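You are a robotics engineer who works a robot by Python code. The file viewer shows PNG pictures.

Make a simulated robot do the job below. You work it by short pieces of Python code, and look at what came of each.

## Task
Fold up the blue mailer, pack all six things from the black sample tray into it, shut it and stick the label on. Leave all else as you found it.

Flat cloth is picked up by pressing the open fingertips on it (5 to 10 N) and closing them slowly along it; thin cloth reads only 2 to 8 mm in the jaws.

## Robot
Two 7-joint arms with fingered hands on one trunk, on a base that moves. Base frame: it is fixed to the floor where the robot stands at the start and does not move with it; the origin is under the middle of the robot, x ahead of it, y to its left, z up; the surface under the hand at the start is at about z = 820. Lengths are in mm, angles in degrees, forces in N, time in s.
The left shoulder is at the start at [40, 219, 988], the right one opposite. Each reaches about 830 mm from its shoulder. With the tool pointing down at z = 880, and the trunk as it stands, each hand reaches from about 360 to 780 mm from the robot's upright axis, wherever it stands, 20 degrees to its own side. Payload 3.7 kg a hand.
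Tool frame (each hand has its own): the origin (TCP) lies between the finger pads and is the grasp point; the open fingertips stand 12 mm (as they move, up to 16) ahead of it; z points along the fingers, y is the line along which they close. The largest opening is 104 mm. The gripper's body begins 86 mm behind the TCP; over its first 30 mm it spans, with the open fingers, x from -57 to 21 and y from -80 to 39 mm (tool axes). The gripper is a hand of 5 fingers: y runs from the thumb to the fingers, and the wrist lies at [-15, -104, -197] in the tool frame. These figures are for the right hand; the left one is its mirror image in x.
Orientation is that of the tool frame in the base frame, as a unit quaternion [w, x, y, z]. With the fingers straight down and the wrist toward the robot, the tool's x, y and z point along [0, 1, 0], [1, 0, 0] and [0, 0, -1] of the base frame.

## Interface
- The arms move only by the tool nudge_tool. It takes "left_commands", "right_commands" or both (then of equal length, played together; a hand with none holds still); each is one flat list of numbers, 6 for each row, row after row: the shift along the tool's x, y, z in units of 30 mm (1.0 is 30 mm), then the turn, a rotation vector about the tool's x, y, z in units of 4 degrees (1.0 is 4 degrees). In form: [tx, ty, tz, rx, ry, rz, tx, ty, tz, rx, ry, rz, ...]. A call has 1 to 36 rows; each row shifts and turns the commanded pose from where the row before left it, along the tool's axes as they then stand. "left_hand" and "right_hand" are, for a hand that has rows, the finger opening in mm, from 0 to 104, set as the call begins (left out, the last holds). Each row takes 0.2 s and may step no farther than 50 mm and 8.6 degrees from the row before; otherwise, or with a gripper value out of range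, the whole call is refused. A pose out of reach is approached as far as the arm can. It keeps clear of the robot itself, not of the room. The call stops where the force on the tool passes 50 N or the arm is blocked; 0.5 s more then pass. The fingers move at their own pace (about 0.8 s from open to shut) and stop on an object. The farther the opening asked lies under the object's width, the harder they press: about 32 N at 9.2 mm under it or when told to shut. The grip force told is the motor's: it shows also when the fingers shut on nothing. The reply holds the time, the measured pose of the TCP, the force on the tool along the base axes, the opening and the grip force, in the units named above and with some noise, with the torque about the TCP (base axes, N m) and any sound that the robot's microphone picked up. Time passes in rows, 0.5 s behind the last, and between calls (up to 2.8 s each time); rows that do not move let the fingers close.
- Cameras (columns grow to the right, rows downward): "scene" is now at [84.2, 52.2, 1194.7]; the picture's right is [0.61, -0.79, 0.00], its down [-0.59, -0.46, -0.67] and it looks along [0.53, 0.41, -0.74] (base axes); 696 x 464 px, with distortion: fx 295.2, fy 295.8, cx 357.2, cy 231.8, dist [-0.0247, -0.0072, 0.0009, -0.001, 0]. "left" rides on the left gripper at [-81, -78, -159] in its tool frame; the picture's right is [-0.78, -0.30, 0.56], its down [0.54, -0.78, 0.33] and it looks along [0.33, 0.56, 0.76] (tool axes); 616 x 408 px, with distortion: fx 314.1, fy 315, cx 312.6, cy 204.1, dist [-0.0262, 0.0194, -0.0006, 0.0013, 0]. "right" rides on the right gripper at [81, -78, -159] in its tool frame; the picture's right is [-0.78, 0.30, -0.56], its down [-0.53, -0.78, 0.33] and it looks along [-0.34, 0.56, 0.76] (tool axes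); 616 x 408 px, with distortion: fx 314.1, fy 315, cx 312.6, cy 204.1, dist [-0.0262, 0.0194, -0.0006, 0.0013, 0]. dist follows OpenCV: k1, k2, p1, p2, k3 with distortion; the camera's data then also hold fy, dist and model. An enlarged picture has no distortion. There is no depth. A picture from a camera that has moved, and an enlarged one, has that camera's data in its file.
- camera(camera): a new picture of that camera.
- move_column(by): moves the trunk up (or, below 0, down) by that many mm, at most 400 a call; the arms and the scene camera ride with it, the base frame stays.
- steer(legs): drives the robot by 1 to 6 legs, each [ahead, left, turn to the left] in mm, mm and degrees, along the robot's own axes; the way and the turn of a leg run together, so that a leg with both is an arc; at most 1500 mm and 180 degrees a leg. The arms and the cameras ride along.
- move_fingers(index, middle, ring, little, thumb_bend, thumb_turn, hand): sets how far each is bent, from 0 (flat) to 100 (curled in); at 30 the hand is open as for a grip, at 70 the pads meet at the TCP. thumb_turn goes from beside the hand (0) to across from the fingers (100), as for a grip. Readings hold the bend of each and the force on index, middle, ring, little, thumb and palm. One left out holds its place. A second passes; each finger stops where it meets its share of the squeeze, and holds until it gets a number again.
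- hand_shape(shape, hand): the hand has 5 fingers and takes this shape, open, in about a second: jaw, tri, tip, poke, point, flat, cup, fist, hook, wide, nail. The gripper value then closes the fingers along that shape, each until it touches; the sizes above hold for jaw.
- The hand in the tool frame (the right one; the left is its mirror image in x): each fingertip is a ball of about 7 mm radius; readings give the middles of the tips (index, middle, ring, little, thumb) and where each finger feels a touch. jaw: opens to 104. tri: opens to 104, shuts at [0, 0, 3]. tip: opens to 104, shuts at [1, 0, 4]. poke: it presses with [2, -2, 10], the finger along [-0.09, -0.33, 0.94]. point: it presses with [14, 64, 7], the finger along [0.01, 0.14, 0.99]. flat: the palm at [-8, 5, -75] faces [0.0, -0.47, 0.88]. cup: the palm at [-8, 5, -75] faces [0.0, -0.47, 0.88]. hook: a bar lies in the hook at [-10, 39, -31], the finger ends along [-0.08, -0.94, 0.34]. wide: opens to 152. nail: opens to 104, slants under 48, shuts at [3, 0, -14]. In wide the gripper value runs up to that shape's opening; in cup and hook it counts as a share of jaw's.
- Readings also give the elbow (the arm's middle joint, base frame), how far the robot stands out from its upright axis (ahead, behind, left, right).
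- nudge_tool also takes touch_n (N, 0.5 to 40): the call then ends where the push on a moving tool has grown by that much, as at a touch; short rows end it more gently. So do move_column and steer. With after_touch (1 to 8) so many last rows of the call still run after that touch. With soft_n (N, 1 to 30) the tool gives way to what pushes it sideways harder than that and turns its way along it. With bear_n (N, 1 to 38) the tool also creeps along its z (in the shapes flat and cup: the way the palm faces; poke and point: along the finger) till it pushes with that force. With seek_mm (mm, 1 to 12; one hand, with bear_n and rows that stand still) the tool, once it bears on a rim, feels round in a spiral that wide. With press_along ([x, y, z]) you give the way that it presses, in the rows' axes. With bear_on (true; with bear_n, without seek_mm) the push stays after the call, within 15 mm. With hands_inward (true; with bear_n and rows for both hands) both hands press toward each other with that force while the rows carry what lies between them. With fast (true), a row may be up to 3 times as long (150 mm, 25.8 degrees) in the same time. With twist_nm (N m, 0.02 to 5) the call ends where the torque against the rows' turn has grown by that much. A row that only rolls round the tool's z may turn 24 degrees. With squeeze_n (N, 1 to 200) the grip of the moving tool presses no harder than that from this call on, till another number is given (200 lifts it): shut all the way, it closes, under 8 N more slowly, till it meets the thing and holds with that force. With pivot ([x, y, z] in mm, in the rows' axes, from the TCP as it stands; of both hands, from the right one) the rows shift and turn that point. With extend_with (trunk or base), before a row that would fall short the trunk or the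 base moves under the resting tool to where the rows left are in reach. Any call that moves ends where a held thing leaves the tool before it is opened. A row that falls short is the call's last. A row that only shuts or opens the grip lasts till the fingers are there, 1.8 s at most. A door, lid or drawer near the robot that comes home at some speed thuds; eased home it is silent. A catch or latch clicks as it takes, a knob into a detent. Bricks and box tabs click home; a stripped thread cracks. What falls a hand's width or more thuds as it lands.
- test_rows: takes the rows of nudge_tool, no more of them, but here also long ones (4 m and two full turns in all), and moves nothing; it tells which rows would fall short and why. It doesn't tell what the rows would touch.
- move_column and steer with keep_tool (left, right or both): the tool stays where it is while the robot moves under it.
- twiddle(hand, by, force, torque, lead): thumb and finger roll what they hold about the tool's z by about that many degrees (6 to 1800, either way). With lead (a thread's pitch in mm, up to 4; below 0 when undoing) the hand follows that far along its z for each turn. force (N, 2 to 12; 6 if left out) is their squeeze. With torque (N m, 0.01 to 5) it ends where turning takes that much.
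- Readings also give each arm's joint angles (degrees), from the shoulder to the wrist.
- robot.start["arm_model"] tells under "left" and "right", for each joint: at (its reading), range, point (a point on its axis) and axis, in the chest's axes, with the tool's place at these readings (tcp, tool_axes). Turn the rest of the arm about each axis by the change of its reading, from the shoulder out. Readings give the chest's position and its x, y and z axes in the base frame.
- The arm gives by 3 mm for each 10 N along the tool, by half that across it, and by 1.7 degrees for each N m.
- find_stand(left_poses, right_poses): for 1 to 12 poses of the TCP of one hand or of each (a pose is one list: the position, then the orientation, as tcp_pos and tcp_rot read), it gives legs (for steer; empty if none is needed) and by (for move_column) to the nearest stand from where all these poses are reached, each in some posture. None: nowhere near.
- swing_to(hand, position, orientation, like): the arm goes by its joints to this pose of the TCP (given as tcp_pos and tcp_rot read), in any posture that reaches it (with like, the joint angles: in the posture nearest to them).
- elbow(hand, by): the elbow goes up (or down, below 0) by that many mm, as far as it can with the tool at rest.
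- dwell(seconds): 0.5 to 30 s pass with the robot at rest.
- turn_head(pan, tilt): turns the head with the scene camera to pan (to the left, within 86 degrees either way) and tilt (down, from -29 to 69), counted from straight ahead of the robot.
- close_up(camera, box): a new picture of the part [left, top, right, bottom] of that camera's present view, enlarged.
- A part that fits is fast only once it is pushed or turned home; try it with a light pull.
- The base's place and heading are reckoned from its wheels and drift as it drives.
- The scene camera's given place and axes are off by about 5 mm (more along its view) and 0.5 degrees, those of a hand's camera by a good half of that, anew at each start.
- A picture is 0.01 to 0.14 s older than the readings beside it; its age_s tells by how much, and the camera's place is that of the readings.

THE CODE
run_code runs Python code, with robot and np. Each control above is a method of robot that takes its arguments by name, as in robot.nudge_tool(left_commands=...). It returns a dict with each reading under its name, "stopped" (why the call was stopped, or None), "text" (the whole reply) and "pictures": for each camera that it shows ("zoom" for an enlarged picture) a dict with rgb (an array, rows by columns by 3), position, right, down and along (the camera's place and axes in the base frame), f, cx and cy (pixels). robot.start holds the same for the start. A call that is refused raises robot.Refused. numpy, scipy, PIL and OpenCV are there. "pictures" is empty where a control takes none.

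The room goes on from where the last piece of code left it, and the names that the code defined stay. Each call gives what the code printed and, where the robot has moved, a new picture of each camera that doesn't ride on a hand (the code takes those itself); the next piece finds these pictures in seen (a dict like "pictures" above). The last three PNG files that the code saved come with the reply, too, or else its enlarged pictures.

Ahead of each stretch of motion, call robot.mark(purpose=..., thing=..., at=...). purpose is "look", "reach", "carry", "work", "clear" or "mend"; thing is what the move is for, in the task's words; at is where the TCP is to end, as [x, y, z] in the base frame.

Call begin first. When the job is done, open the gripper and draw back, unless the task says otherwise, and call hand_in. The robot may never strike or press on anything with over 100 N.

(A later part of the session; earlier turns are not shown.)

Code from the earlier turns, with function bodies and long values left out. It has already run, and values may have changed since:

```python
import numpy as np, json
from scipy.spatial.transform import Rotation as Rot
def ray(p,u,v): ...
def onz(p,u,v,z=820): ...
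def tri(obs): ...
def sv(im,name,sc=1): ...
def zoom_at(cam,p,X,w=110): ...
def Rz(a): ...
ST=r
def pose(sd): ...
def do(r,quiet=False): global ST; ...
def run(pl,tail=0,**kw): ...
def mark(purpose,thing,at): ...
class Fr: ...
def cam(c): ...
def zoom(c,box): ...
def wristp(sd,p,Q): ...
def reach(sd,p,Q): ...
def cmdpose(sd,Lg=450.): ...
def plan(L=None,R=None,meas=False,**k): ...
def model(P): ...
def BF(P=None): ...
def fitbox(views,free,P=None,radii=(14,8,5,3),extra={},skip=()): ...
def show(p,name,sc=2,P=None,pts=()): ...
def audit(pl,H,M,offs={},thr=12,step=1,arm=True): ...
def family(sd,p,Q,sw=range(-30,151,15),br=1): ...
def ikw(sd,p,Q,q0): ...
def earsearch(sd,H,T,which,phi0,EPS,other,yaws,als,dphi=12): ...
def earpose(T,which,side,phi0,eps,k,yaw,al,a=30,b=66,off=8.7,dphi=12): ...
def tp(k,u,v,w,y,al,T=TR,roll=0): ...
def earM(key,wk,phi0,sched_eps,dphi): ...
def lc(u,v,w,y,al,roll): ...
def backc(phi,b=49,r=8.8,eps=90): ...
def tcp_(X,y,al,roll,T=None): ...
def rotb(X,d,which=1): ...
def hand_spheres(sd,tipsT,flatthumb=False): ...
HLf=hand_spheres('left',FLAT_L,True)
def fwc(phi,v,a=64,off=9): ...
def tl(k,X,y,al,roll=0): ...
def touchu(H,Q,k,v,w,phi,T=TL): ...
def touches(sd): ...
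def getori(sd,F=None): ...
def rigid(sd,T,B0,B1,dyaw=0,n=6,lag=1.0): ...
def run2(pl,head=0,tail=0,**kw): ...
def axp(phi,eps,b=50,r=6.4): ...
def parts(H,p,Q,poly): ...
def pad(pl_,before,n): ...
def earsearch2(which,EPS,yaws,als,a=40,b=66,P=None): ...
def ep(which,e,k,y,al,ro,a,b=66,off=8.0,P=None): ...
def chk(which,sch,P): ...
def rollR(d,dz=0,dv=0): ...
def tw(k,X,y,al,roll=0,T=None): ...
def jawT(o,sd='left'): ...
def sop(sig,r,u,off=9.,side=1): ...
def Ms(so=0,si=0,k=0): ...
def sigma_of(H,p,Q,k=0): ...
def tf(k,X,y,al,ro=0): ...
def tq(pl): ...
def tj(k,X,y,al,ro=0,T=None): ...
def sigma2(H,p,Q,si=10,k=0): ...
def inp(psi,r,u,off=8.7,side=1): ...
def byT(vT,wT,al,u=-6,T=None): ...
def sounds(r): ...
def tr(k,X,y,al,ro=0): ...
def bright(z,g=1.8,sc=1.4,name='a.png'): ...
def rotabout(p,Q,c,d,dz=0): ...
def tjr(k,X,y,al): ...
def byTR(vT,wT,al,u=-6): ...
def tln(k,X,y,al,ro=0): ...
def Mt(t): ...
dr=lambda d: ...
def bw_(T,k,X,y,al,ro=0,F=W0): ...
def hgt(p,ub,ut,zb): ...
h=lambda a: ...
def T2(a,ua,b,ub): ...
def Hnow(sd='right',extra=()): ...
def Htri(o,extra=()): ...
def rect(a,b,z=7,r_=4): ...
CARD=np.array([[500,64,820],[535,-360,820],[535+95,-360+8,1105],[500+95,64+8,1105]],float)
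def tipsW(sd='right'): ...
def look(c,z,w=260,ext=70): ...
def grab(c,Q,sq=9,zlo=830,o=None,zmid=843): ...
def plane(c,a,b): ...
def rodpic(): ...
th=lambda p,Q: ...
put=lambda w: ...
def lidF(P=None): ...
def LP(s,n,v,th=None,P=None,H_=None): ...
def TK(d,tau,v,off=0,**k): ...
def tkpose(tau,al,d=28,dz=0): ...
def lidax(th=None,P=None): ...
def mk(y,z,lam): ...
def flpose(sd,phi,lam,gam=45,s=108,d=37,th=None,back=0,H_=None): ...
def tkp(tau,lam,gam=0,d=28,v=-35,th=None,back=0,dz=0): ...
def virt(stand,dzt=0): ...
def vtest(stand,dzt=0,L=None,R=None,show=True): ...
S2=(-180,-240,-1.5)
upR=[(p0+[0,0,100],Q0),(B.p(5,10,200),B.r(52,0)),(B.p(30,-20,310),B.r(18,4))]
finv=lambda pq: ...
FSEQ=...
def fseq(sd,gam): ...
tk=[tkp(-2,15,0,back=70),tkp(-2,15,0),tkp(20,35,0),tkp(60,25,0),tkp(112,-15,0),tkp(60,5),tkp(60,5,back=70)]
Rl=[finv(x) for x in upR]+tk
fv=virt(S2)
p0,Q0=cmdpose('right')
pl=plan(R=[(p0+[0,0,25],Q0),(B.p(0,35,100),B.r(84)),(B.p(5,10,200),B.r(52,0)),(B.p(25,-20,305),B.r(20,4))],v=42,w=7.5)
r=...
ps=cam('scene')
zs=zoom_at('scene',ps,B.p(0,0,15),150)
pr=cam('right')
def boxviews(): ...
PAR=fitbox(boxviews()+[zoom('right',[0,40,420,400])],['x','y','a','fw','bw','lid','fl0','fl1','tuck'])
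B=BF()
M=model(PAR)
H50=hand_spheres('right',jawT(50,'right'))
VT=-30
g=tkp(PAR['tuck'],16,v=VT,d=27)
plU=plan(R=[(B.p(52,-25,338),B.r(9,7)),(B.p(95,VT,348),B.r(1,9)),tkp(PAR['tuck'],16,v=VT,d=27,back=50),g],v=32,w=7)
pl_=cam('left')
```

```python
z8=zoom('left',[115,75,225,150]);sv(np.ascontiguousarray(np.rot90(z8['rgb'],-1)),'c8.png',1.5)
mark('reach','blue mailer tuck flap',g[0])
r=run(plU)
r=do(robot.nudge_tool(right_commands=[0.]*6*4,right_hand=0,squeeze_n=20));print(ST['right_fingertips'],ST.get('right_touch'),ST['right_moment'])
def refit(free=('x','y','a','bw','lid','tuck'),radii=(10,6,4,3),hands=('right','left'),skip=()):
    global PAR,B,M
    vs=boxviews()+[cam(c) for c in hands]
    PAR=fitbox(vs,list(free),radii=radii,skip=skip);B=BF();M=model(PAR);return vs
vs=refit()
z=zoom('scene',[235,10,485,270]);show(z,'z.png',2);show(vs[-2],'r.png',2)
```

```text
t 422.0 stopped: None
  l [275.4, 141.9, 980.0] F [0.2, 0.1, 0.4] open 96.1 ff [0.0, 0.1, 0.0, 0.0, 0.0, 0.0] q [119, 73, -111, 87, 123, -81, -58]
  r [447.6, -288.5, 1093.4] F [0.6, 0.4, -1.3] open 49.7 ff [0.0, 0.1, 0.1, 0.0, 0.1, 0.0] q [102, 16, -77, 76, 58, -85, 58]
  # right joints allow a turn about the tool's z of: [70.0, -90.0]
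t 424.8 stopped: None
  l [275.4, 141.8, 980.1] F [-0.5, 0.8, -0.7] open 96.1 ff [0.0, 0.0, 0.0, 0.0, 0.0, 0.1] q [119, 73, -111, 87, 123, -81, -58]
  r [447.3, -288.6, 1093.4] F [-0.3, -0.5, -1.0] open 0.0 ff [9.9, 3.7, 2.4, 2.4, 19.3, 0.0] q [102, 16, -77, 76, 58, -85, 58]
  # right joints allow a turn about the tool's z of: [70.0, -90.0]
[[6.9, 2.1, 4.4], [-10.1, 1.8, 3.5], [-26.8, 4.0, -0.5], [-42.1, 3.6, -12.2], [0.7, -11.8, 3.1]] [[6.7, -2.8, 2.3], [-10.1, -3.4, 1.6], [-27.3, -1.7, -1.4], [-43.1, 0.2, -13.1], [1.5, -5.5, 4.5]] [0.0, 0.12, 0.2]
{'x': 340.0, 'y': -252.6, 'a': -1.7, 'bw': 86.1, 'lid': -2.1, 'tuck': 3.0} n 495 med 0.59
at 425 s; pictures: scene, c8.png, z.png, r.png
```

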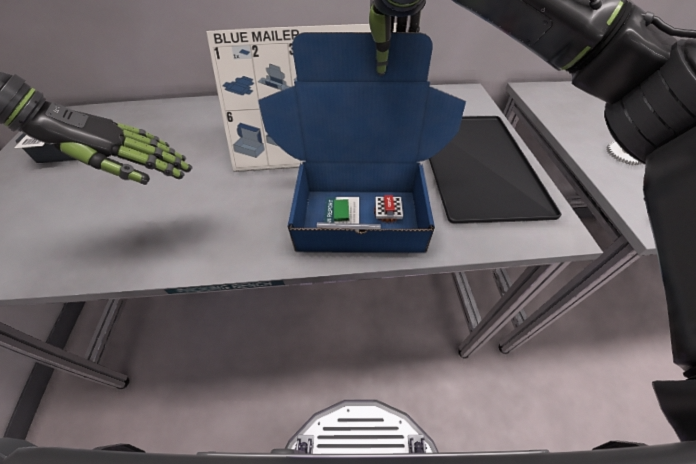

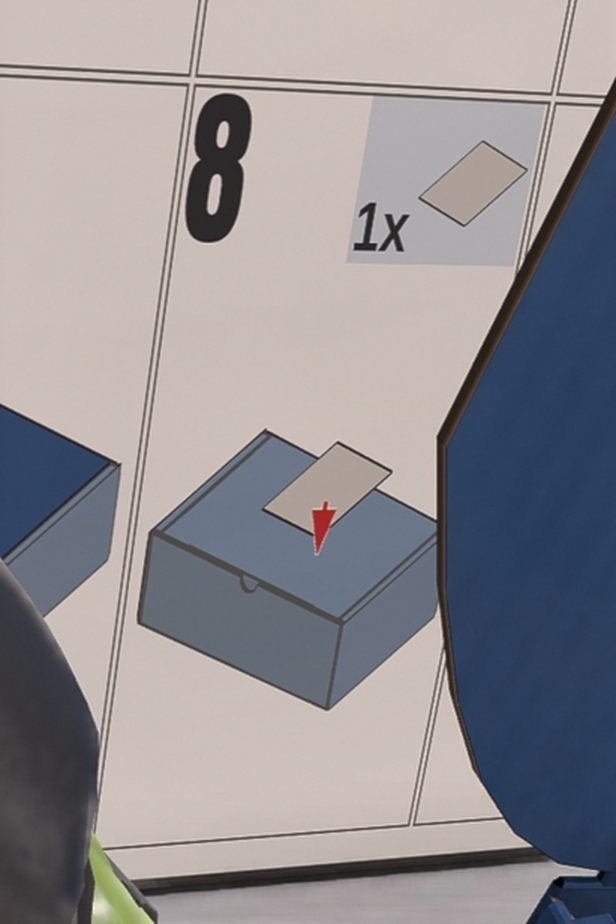

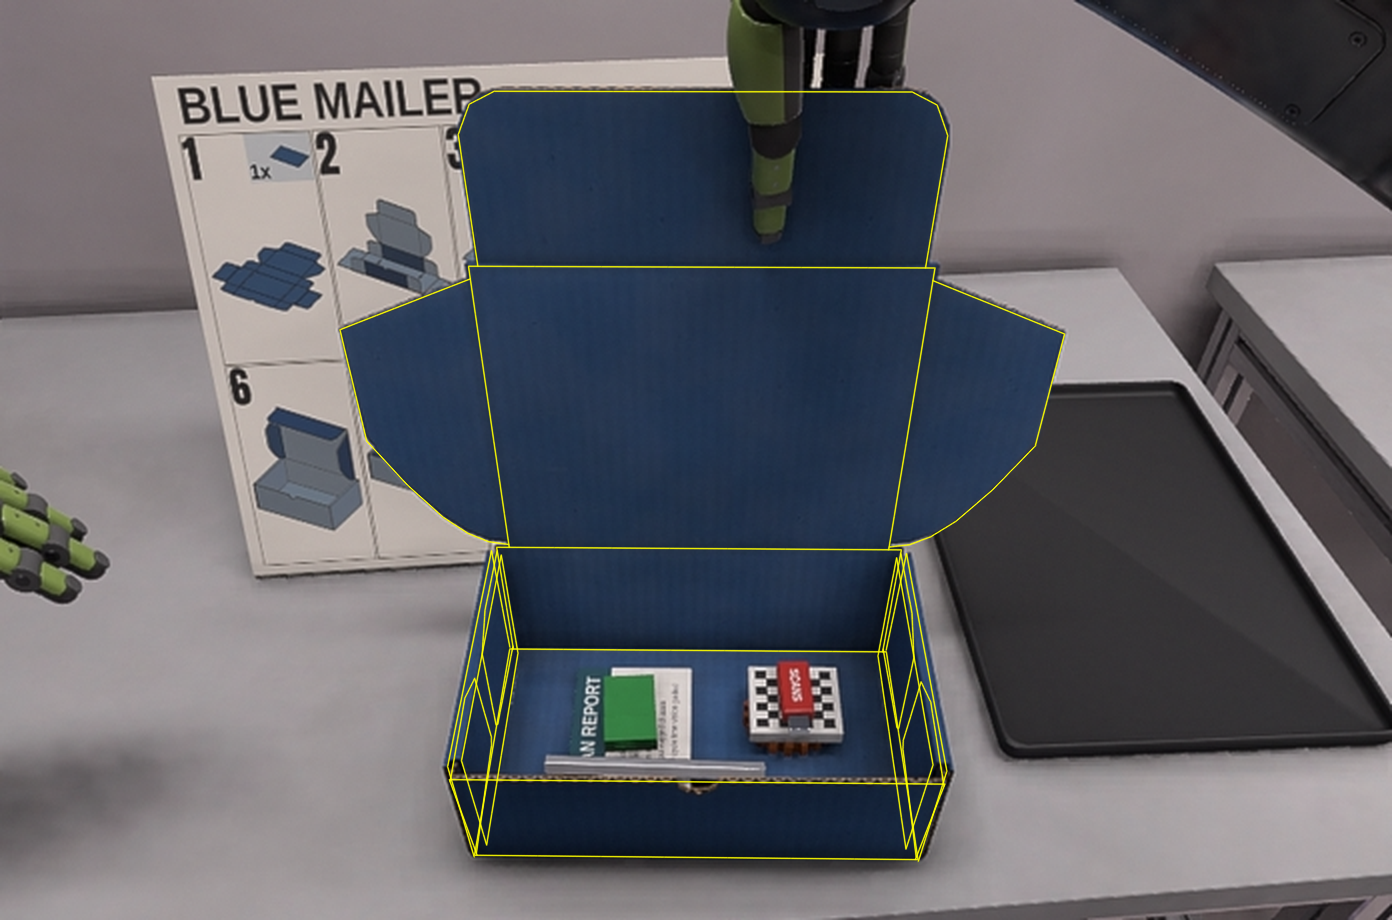

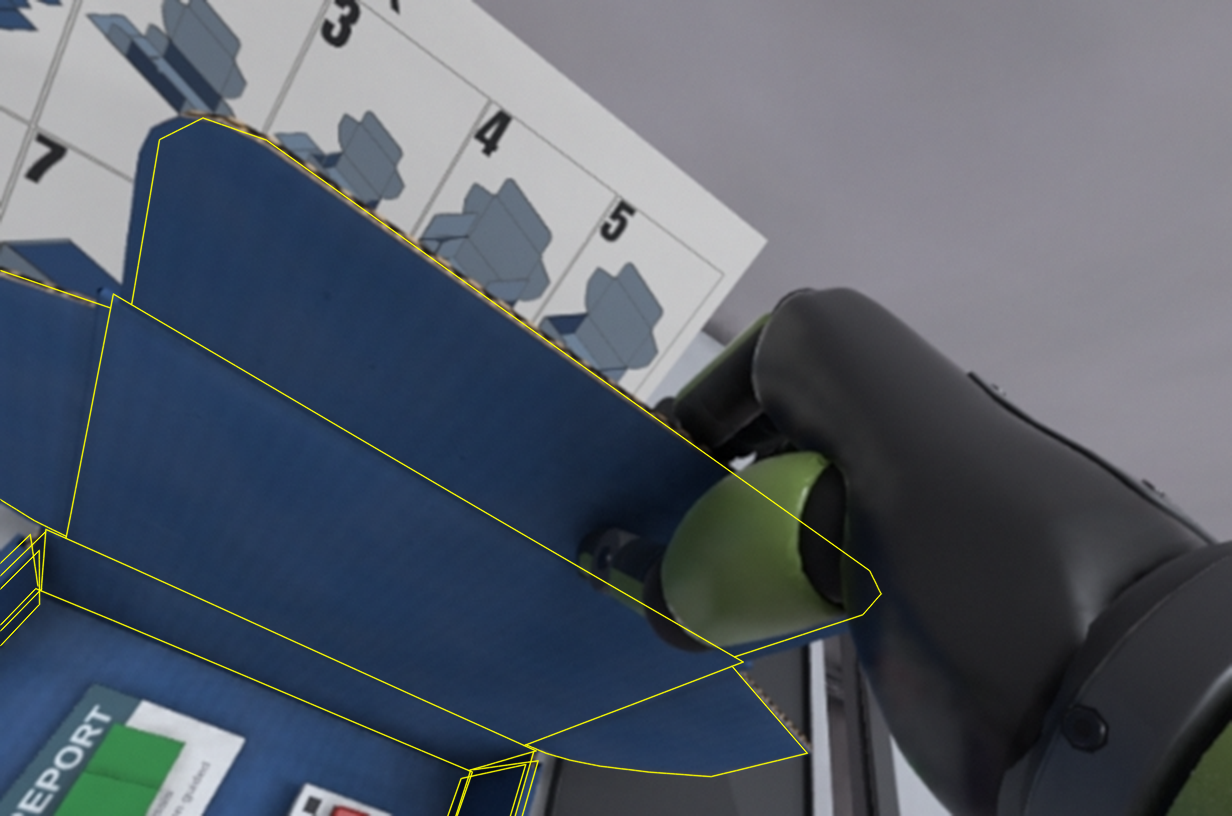

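```python
PT=np.array([0,-4.3,3.3])
def inlid(X):
    S,N,V=lidax();q=X-LP(0,0,0);return np.round([q@S,q@N,q@V],1)
p,Q=cmdpose('right');sn=inlid(p+Q@PT);print(sn);d0=np.hypot(sn[0]-163,sn[1]);tau0=np.degrees(np.arctan2(sn[1],sn[0]-163));print(d0,tau0)
VT=sn[2];PAR0=dict(PAR)
mark('work','blue mailer tuck flap',tkp(105,-15,v=VT,d=d0)[0])
pl=plan(R=[tkp(6,26,v=VT,d=d0,dz=-1),tkp(16,35,v=VT,d=d0,dz=-2),tkp(30,36,v=VT,d=d0,dz=-2)],w=6.5);r=run(pl,tail=3)
print(ST['right_fingertips'],ST.get('right_touch'),ST['right_moment'])
PAR['tuck']=30;vs=refit(radii=(14,8,5,3));z=zoom('scene',[235,10,485,270]);show(z,'z.png',2);show(vs[-2],'r.png',2)
```

```text
[187.8   4.3 -30.4]
25.170021851400936 9.836554505438961
t 427.3 stopped: None
  l [275.4, 141.9, 980.1] F [0.6, 0.8, 0.0] open 96.1 ff [0.0, 0.0, 0.1, 0.1, 0.0, 0.0] q [119, 73, -111, 87, 123, -82, -58]
  r [435.0, -287.2, 1091.0] F [-0.4, -0.3, 1.0] open 0.0 ff [12.9, 3.5, 2.4, 2.1, 21.9, 0.0] q [93, 25, -94, 110, -5, -86, 93]
  # right joints allow a turn about the tool's z of: [90.0, -100.0]
[[6.1, 1.8, 3.9], [-10.1, 1.8, 3.5], [-26.6, 1.9, 0.2], [-42.1, 3.6, -12.2], [0.1, -10.9, 3.3]] [[6.3, -1.9, 2.6], [-10.3, -2.3, 2.0], [-27.0, -3.4, -0.9], [-41.0, -0.2, -13.9], [0.5, -5.9, 4.3]] [-0.2, 0.31, -0.07]
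{'x': 331.2, 'y': -245.8, 'a': -4.9, 'bw': 73.5, 'lid': 13.0, 'tuck': 40.5} n 231 med 0.41
at 427 s; pictures: scene, z.png, r.png
```

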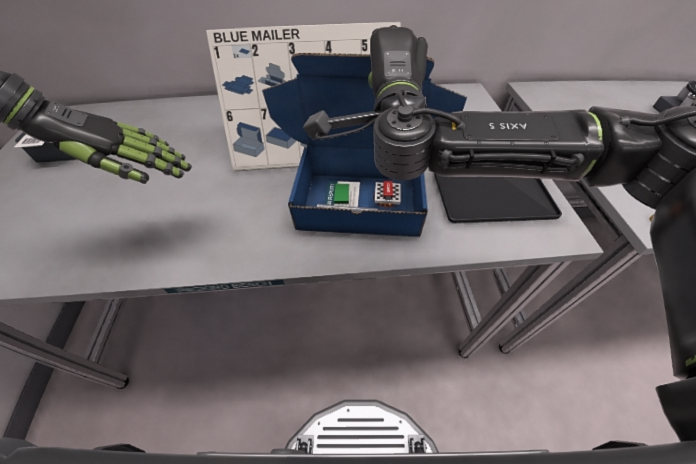

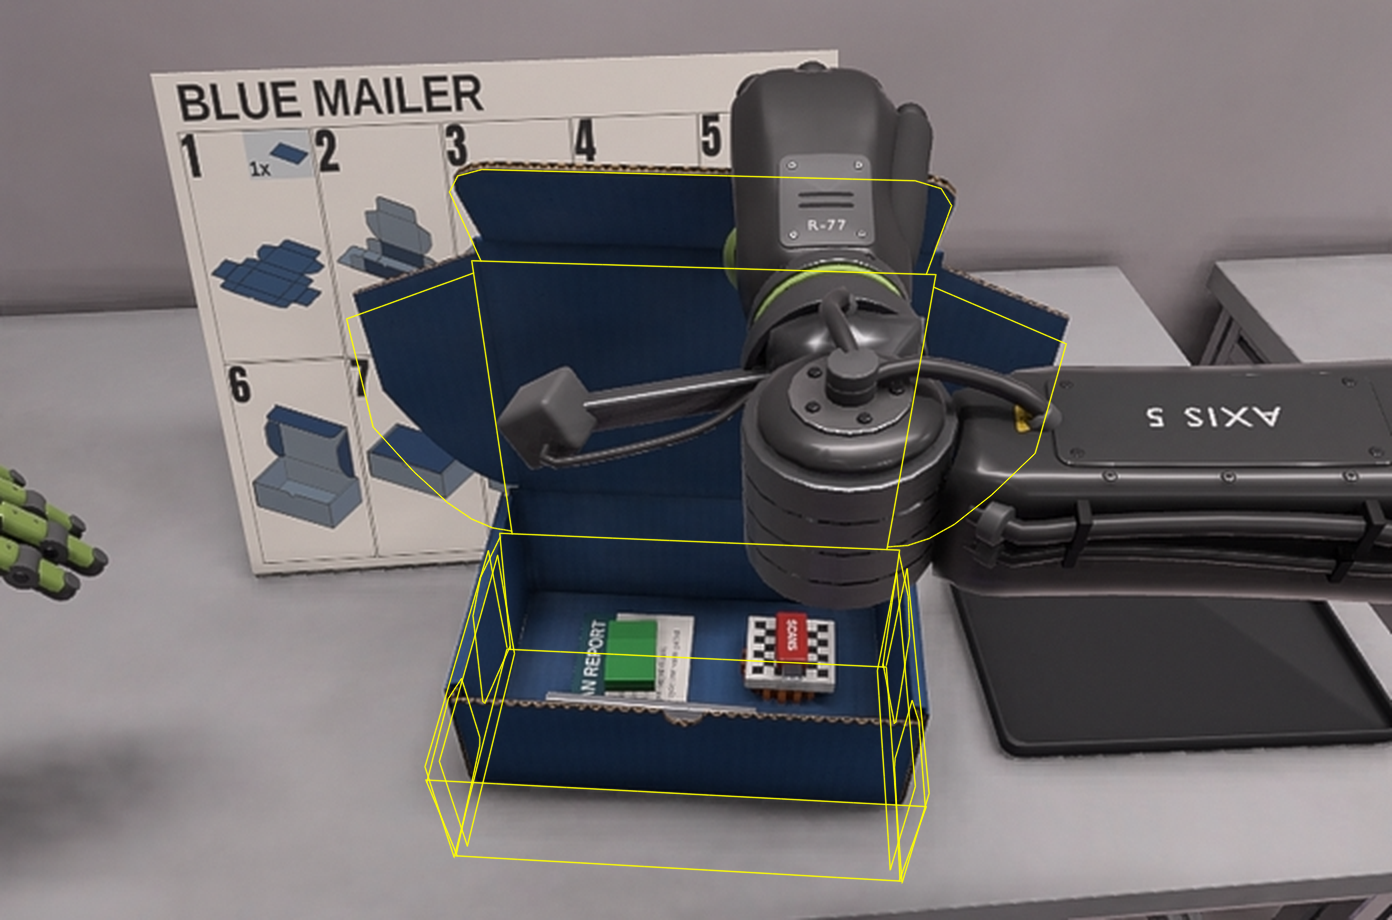

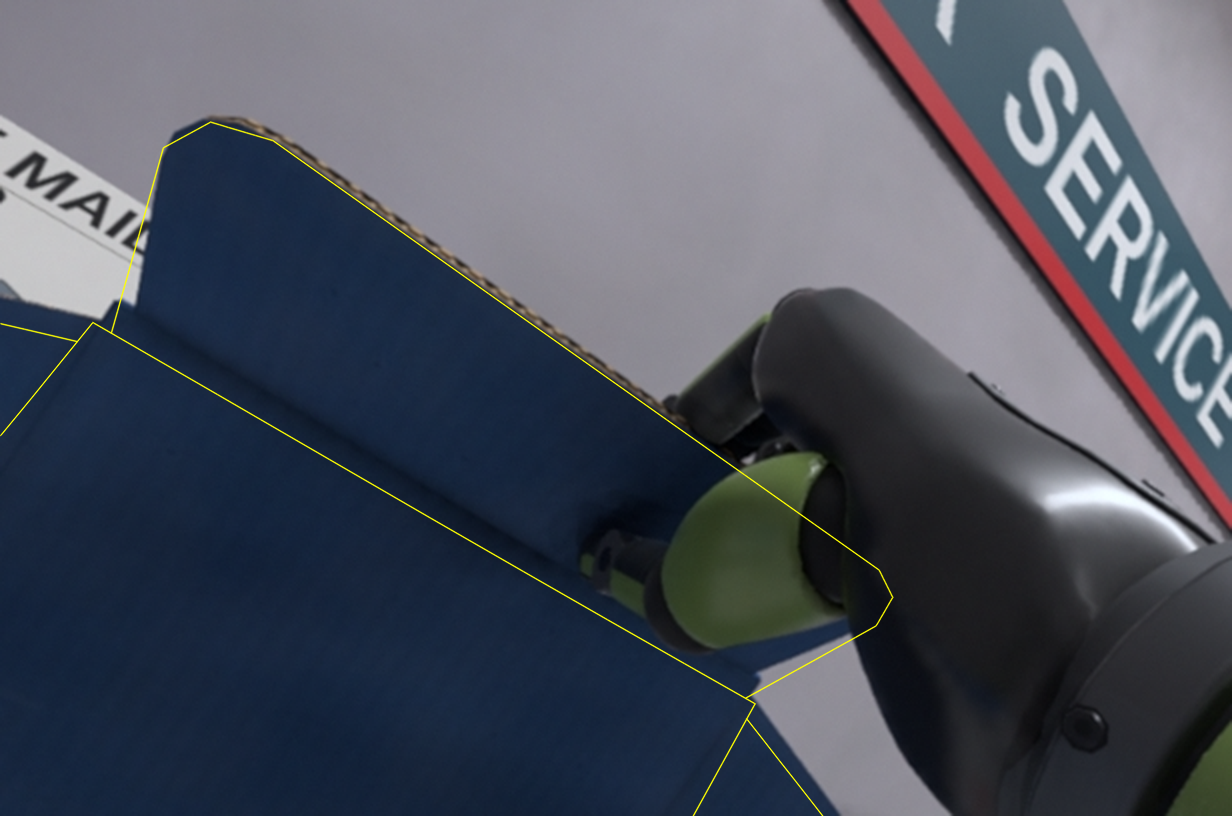

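```python
def corners(zv,pts,zz): return np.array([onz(zv,*h(u),zz) for u in pts])
c=corners(z,((468,783),(903,807)),820.5);print(c,np.degrees(np.arctan2(c[1,0]-c[0,0],c[0,1]-c[1,1])))
PAR=dict(PAR0);a_=np.degrees(np.arctan2(c[1,0]-c[0,0],c[0,1]-c[1,1]));cc=c.mean(0)+Rz(a_)@np.array([85.5,0,0])
PAR.update(x=cc[0],y=cc[1],a=a_,bw=90,lid=12,tuck=36)
def boxviews(): return [zoom('scene',b) for b in([245,20,375,170],[345,20,475,170],[275,130,365,265],[355,130,445,265])]
vs=refit(free=('x','y','a','fw','bw','lid','tuck'),radii=(14,8,5,3));z=zoom('scene',[235,10,485,270]);show(z,'z.png',2);show(vs[-2],'r.png',2);show(vs[-1],'l.png',2)
p,Q=pose('right');print(inlid(p+Q@PT),lidF(),getori('right'))
```

```text
[[ 310.98032412 -114.10813268  820.5       ]
 [ 288.22840758 -374.1096292   820.5       ]] -5.001035093947242
{'x': 385.9, 'y': -251.9, 'a': -5.0, 'fw': 83.2, 'bw': 86.7, 'lid': 7.3, 'tuck': 61.8} n 438 med 0.47
[185.1  23.4 -30.9] (array([88.93459032, 82.56236018]), 4.003077176367967) [ 3.  59.6 -0.7]
at 427 s; pictures: z.png, r.png, l.png
```

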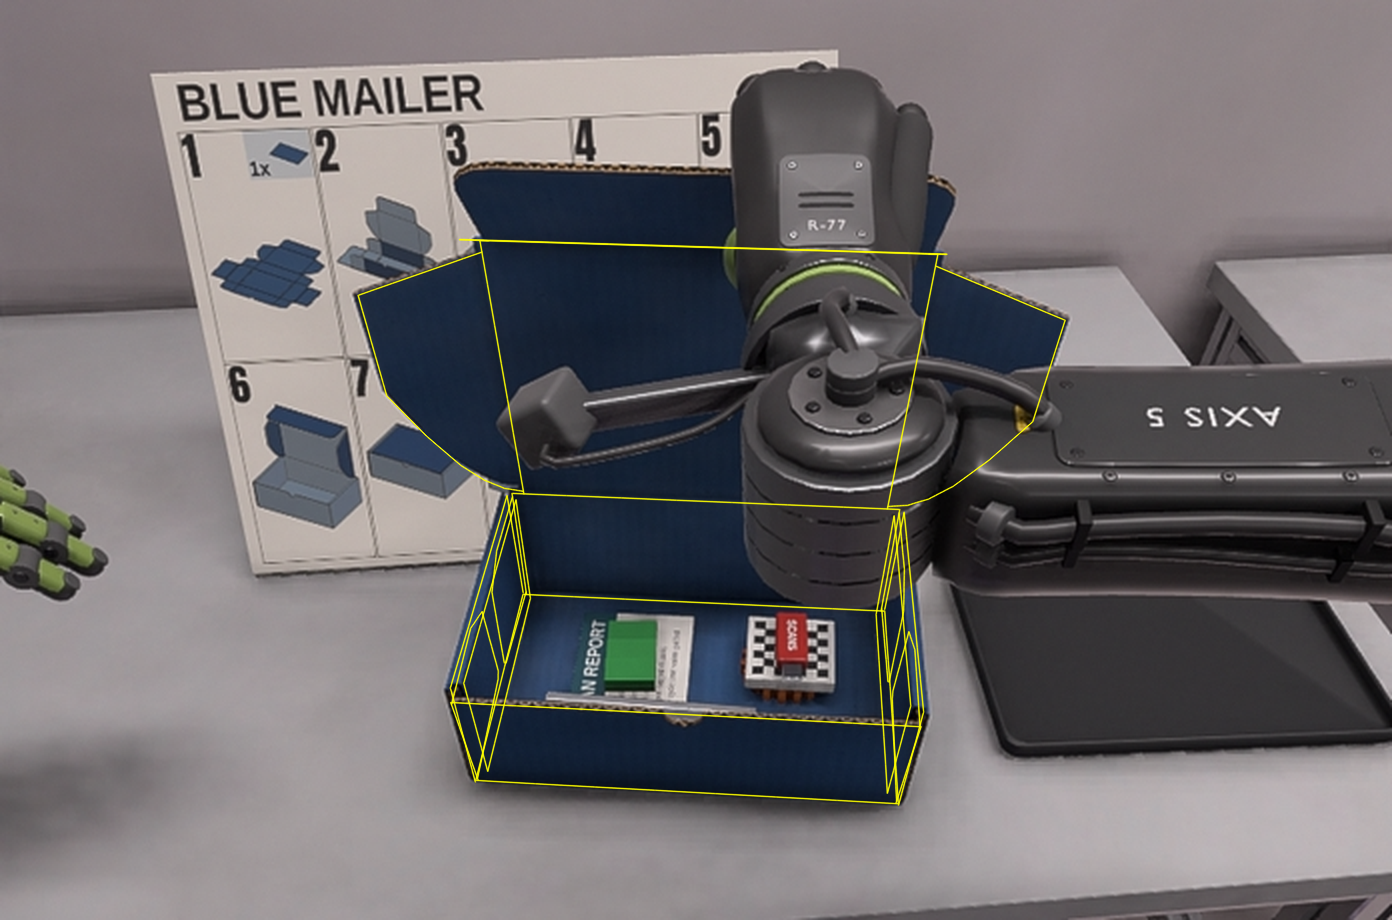

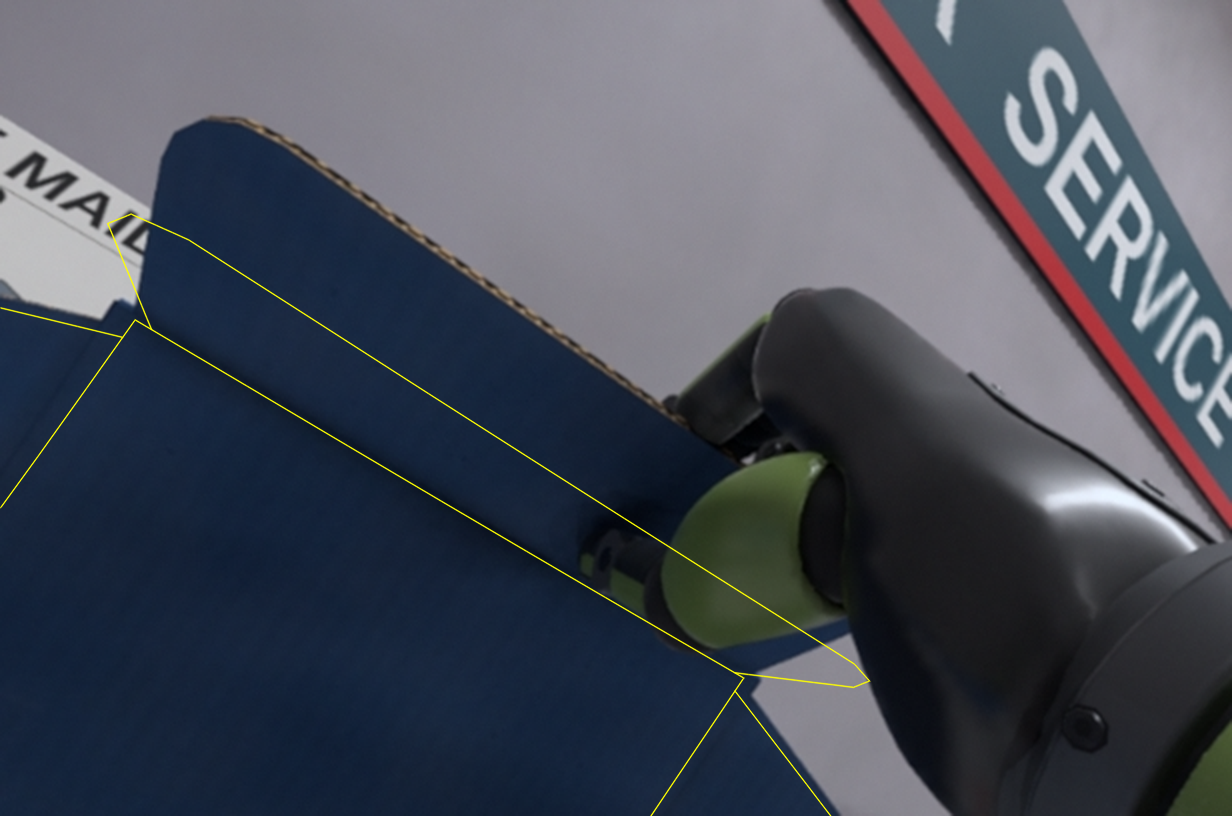

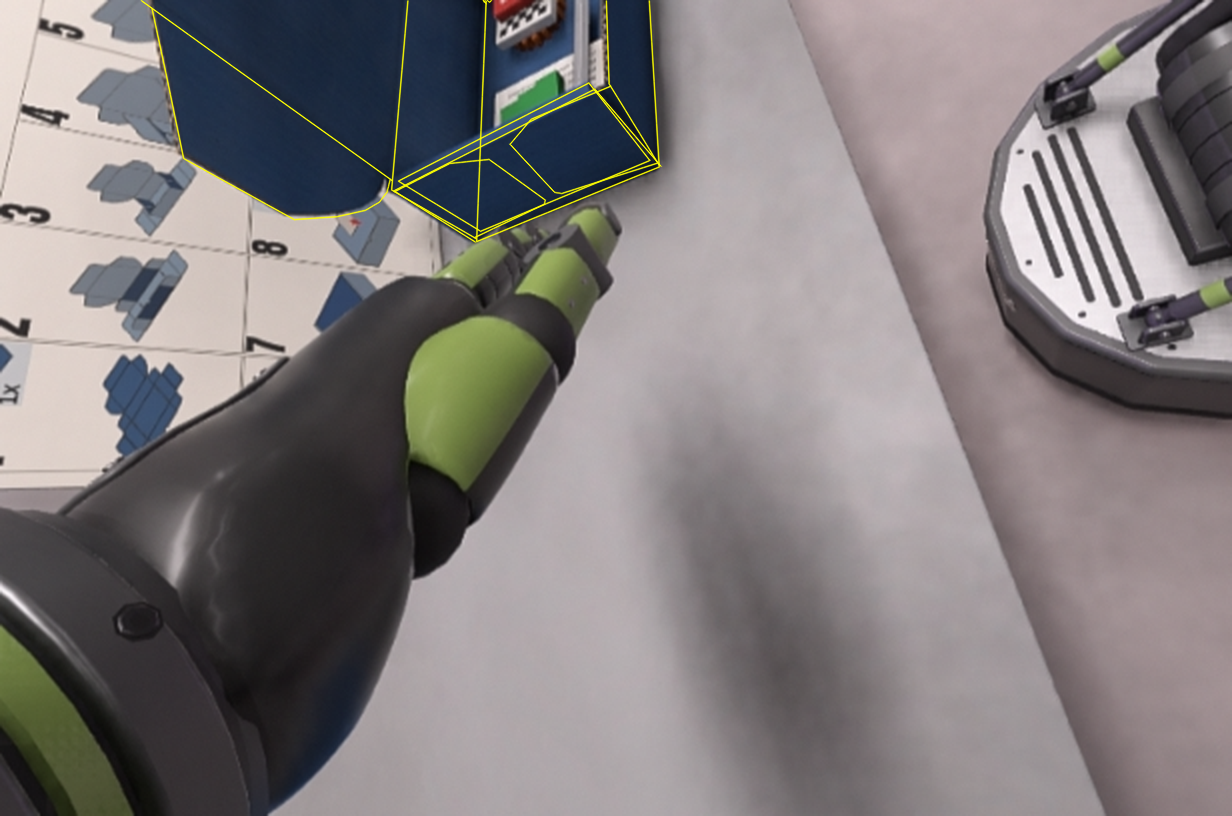

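```python
PAR['tuck']=41;PAR=fitbox(vs,['x','y','a','bw','lid','tuck'],radii=(6,4,3));B=BF();M=model(PAR)
P2=fitbox([vs[-2]],['x','lid','tuck'],radii=(6,4,3))
p,Q=pose('right');print(inlid(p+Q@PT),lidF())
show(vs[-2],'r.png',2,P=P2)
# card: bottom-left on the table, left edge from scene + left camera
bl=onz(z,*h((255,575)),820);print('BL',bl,onz(vs[-1],*h((0,0)),820))
zc=zoom('scene',[195,20,405,180]);sv(zc['rgb'],'c.png',2)
sv(vs[-1]['rgb'],'l.png',2)
```

```text
{'x': 385.9, 'y': -251.8, 'a': -5.2, 'bw': 86.7, 'lid': 8.8, 'tuck': 37.4} n 459 med 0.59
{'x': 365.4, 'lid': 2.3, 'tuck': 40.9} n 45 med 0.56
[185.7  18.7 -30.8] (array([88.93465162, 82.56235662]), 5.447630943163659)
BL [505.64981129  61.72613276 820.        ] [ 2347.47779284 -1810.22400357   820.        ]
at 427 s; pictures: r.png, c.png, l.png
```

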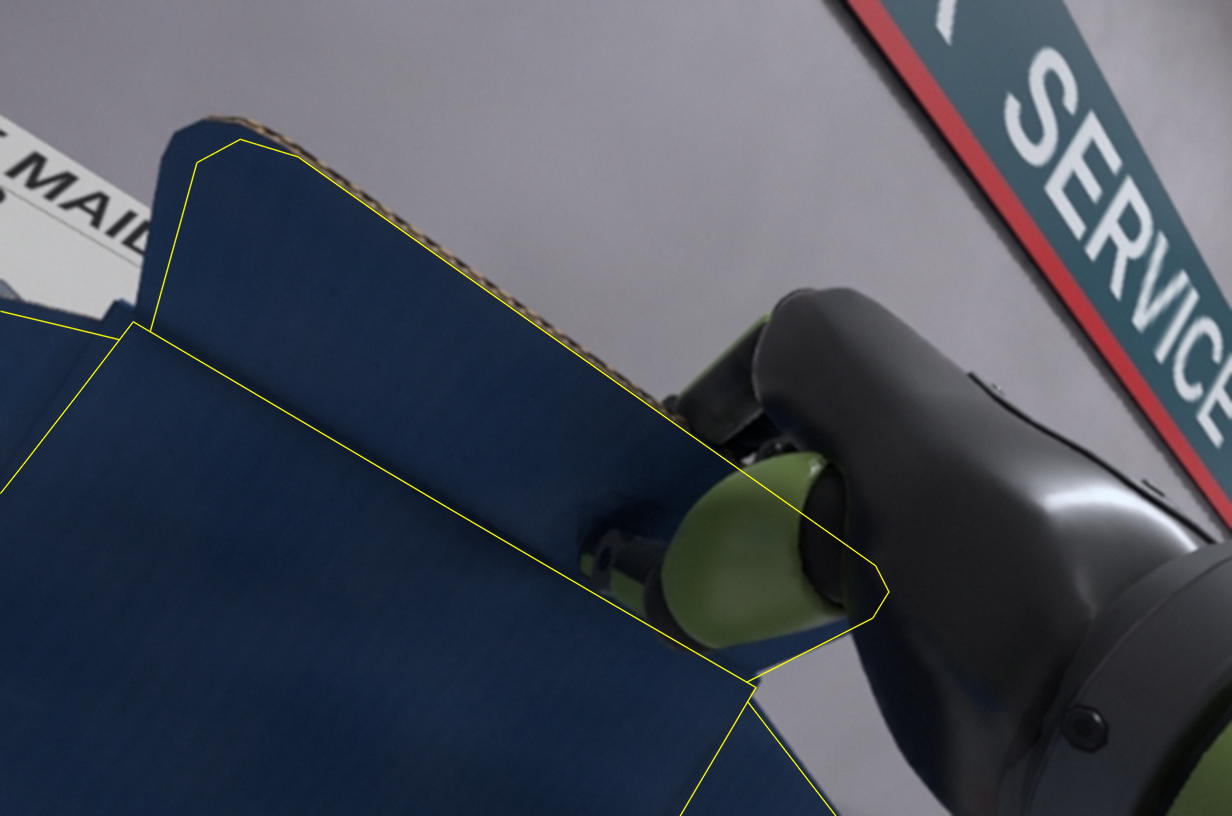

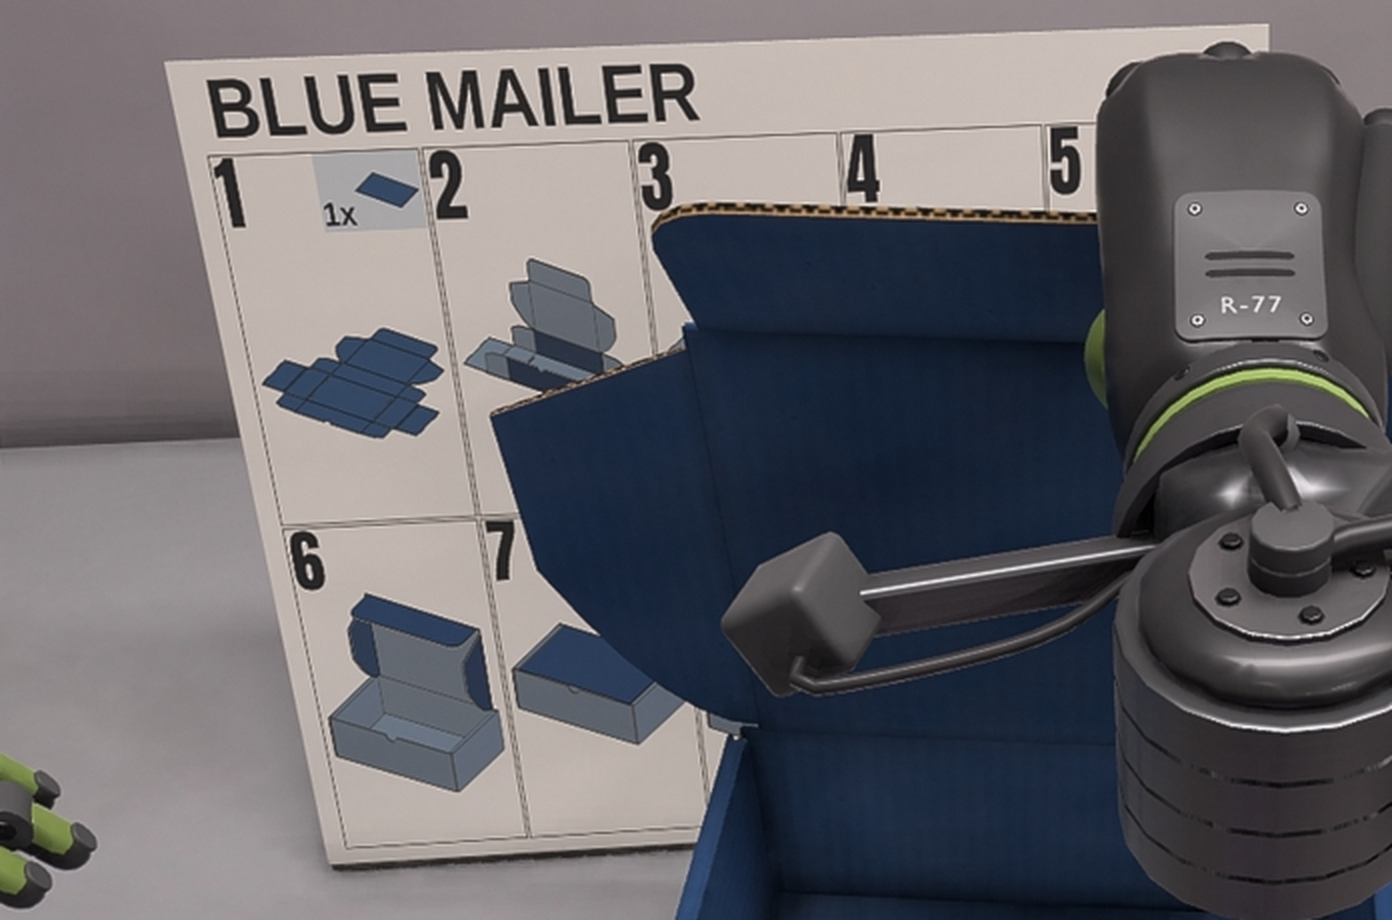

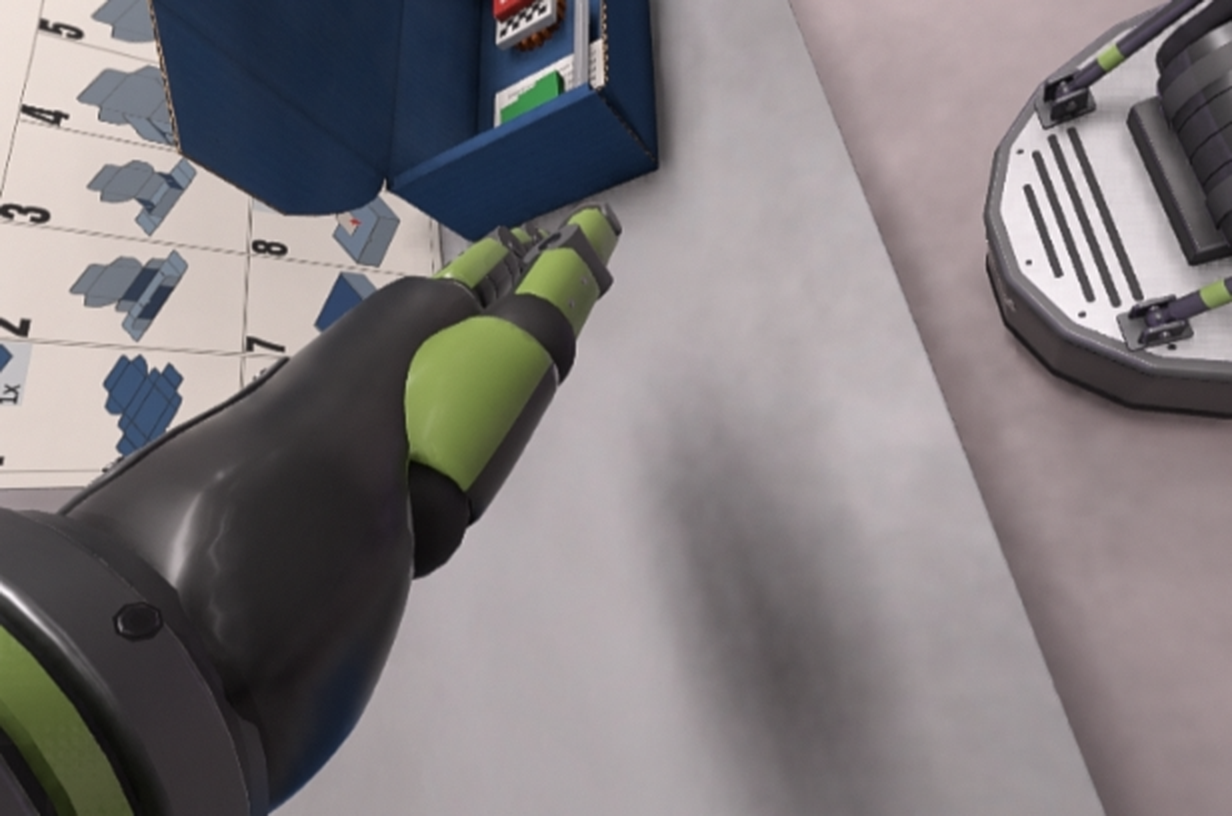

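```python
Xc,e=tri([(zc,*h((480,518))),(vs[-1],*h((245,352)))]);print(Xc,e)
nC=Rz(4.5)@np.array([1.,0,0]);lean=((Xc-bl)@nC)/(Xc[2]-820);print('lean',np.degrees(np.arctan(lean)))
def onplane(p,u,v,P0,n):
    o,d=ray(p,u,v);return o+d*((P0-o)@n)/(d@n)
nn=nC-np.array([0,0,lean]);TL_=onplane(zc,*h((164,62)),bl,nn);TR_=onplane(zc,*h((1269,24)),bl,nn);print(TL_,TR_)
CARD=np.array([bl,bl+TR_-TL_,TR_,TL_])
for a,b in(((684,325),(117,298)),((698,328),(137,307)),((706,204),(225,116))):
    X,e=tri([(zc,*h(a)),(vs[-2],*h(b))]);print(np.round(B.inv(X),1),inlid(X),np.round(e,1))
```

```text
[575.9837044  -24.02736312 945.03514887] [0.05498357521539597, 0.05498357521531316]
lean 26.883592082148468
[ 641.58076343   67.74522808 1088.22980171] [ 673.95424937 -346.48869465 1087.78257567]
[ 65.9 117.4 250.2] [169.1   7.  117.4] [1.4 1.4]
[ 62.8 111.8 251.1] [170.3  10.1 111.8] [0.9 0.9]
[ 16.2  97.1 301.9] [225.2  51.6  97.1] [6.2 6.2]
at 427 s; pictures: none, as the robot has not moved
```

```python
Cc=LP(163,0,0);Vax=B.R@np.array([0,-1.,0])   # +angle folds toward the robot
def rotv(p,Q,c,deg,dq=None,dz=0):
    Mx=Rot.from_rotvec(Vax*np.radians(deg)).as_matrix();Mq=Rot.from_rotvec(Vax*np.radians(deg if dq is None else dq)).as_matrix()
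    X=c+Mx@(p+Q@PT-c)+[0,0,dz];Q2=Mq@Q;return (X-Q2@PT,Q2)
pA,QA=cmdpose('right')
print(B.inv(rotv(pA,QA,Cc,25)[0]),B.inv(pA))
pl=plan(R=[rotv(pA,QA,Cc,3,dz=-2),rotv(pA,QA,Cc,13,dz=-3),rotv(pA,QA,Cc,25,dz=-3)],w=5.5,v=5)
audit(pl,{'right':Hnow()},{k:M[k] for k in('fw','so1','so0')},thr=40);r=run(pl,tail=3)
print(ST['right_fingertips'],ST.get('right_touch'),ST['right_moment'])
PAR['tuck']=65;vs=refit(free=('x','y','a','lid','tuck'),radii=(7,5,3));z=zoom('scene',[235,10,485,270]);show(z,'z.png',2);show(vs[-2],'r.png',2)
p,Q=pose('right');print(inlid(p+Q@PT),lidF(),getori('right'))
```

```text
[ 42.71057005 -29.92191212 259.55984932] [ 51.81829239 -29.92191212 271.17472861]
0  r [ 51 -30 269] r385  |
1  r [ 49 -30 266] r385  |
2  r [ 47 -30 263] r389  |
3  r [ 45 -30 260] r395  |
4  r [ 43 -30 258] r404  |
5  r [ 43 -30 257] r409  |
right [  86.   22. -107.  104.  -40.  -94.  106.]
t 429.3 stopped: None
  l [275.6, 140.5, 981.0] F [0.7, 0.3, 0.0] open 96.1 ff [0.1, 0.1, 0.0, 0.1, 0.1, 0.0] q [118, 73, -111, 87, 123, -81, -59]
  r [424.5, -286.2, 1076.1] F [-0.6, -1.3, 3.3] open 0.0 ff [12.4, 4.5, 3.1, 2.6, 19.6, 0.0] q [86, 22, -107, 104, -41, -94, 106]
  # right joints allow a turn about the tool's z of: [140.0, -130.0]
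[[6.1, 1.8, 3.9], [-10.5, 3.2, 2.8], [-27.4, 2.6, 0.7], [-43.3, 4.3, -11.9], [1.1, -10.2, 1.6]] [[6.2, -1.9, 3.2], [-10.8, -2.2, 2.5], [-27.1, -2.0, -1.3], [-41.9, 0.0, -13.2], [0.4, -5.2, 3.8]] [-0.18, 0.21, -0.07]
{'x': 387.2, 'y': -251.5, 'a': -4.8, 'lid': 10.9, 'tuck': 61.2} n 495 med 0.53
[173.6  23.2 -31.4] (array([88.93465162, 82.56235662]), 7.592774263144221) [ 2.8 84.9 -1.7]
at 429 s; pictures: scene, z.png, r.png
```

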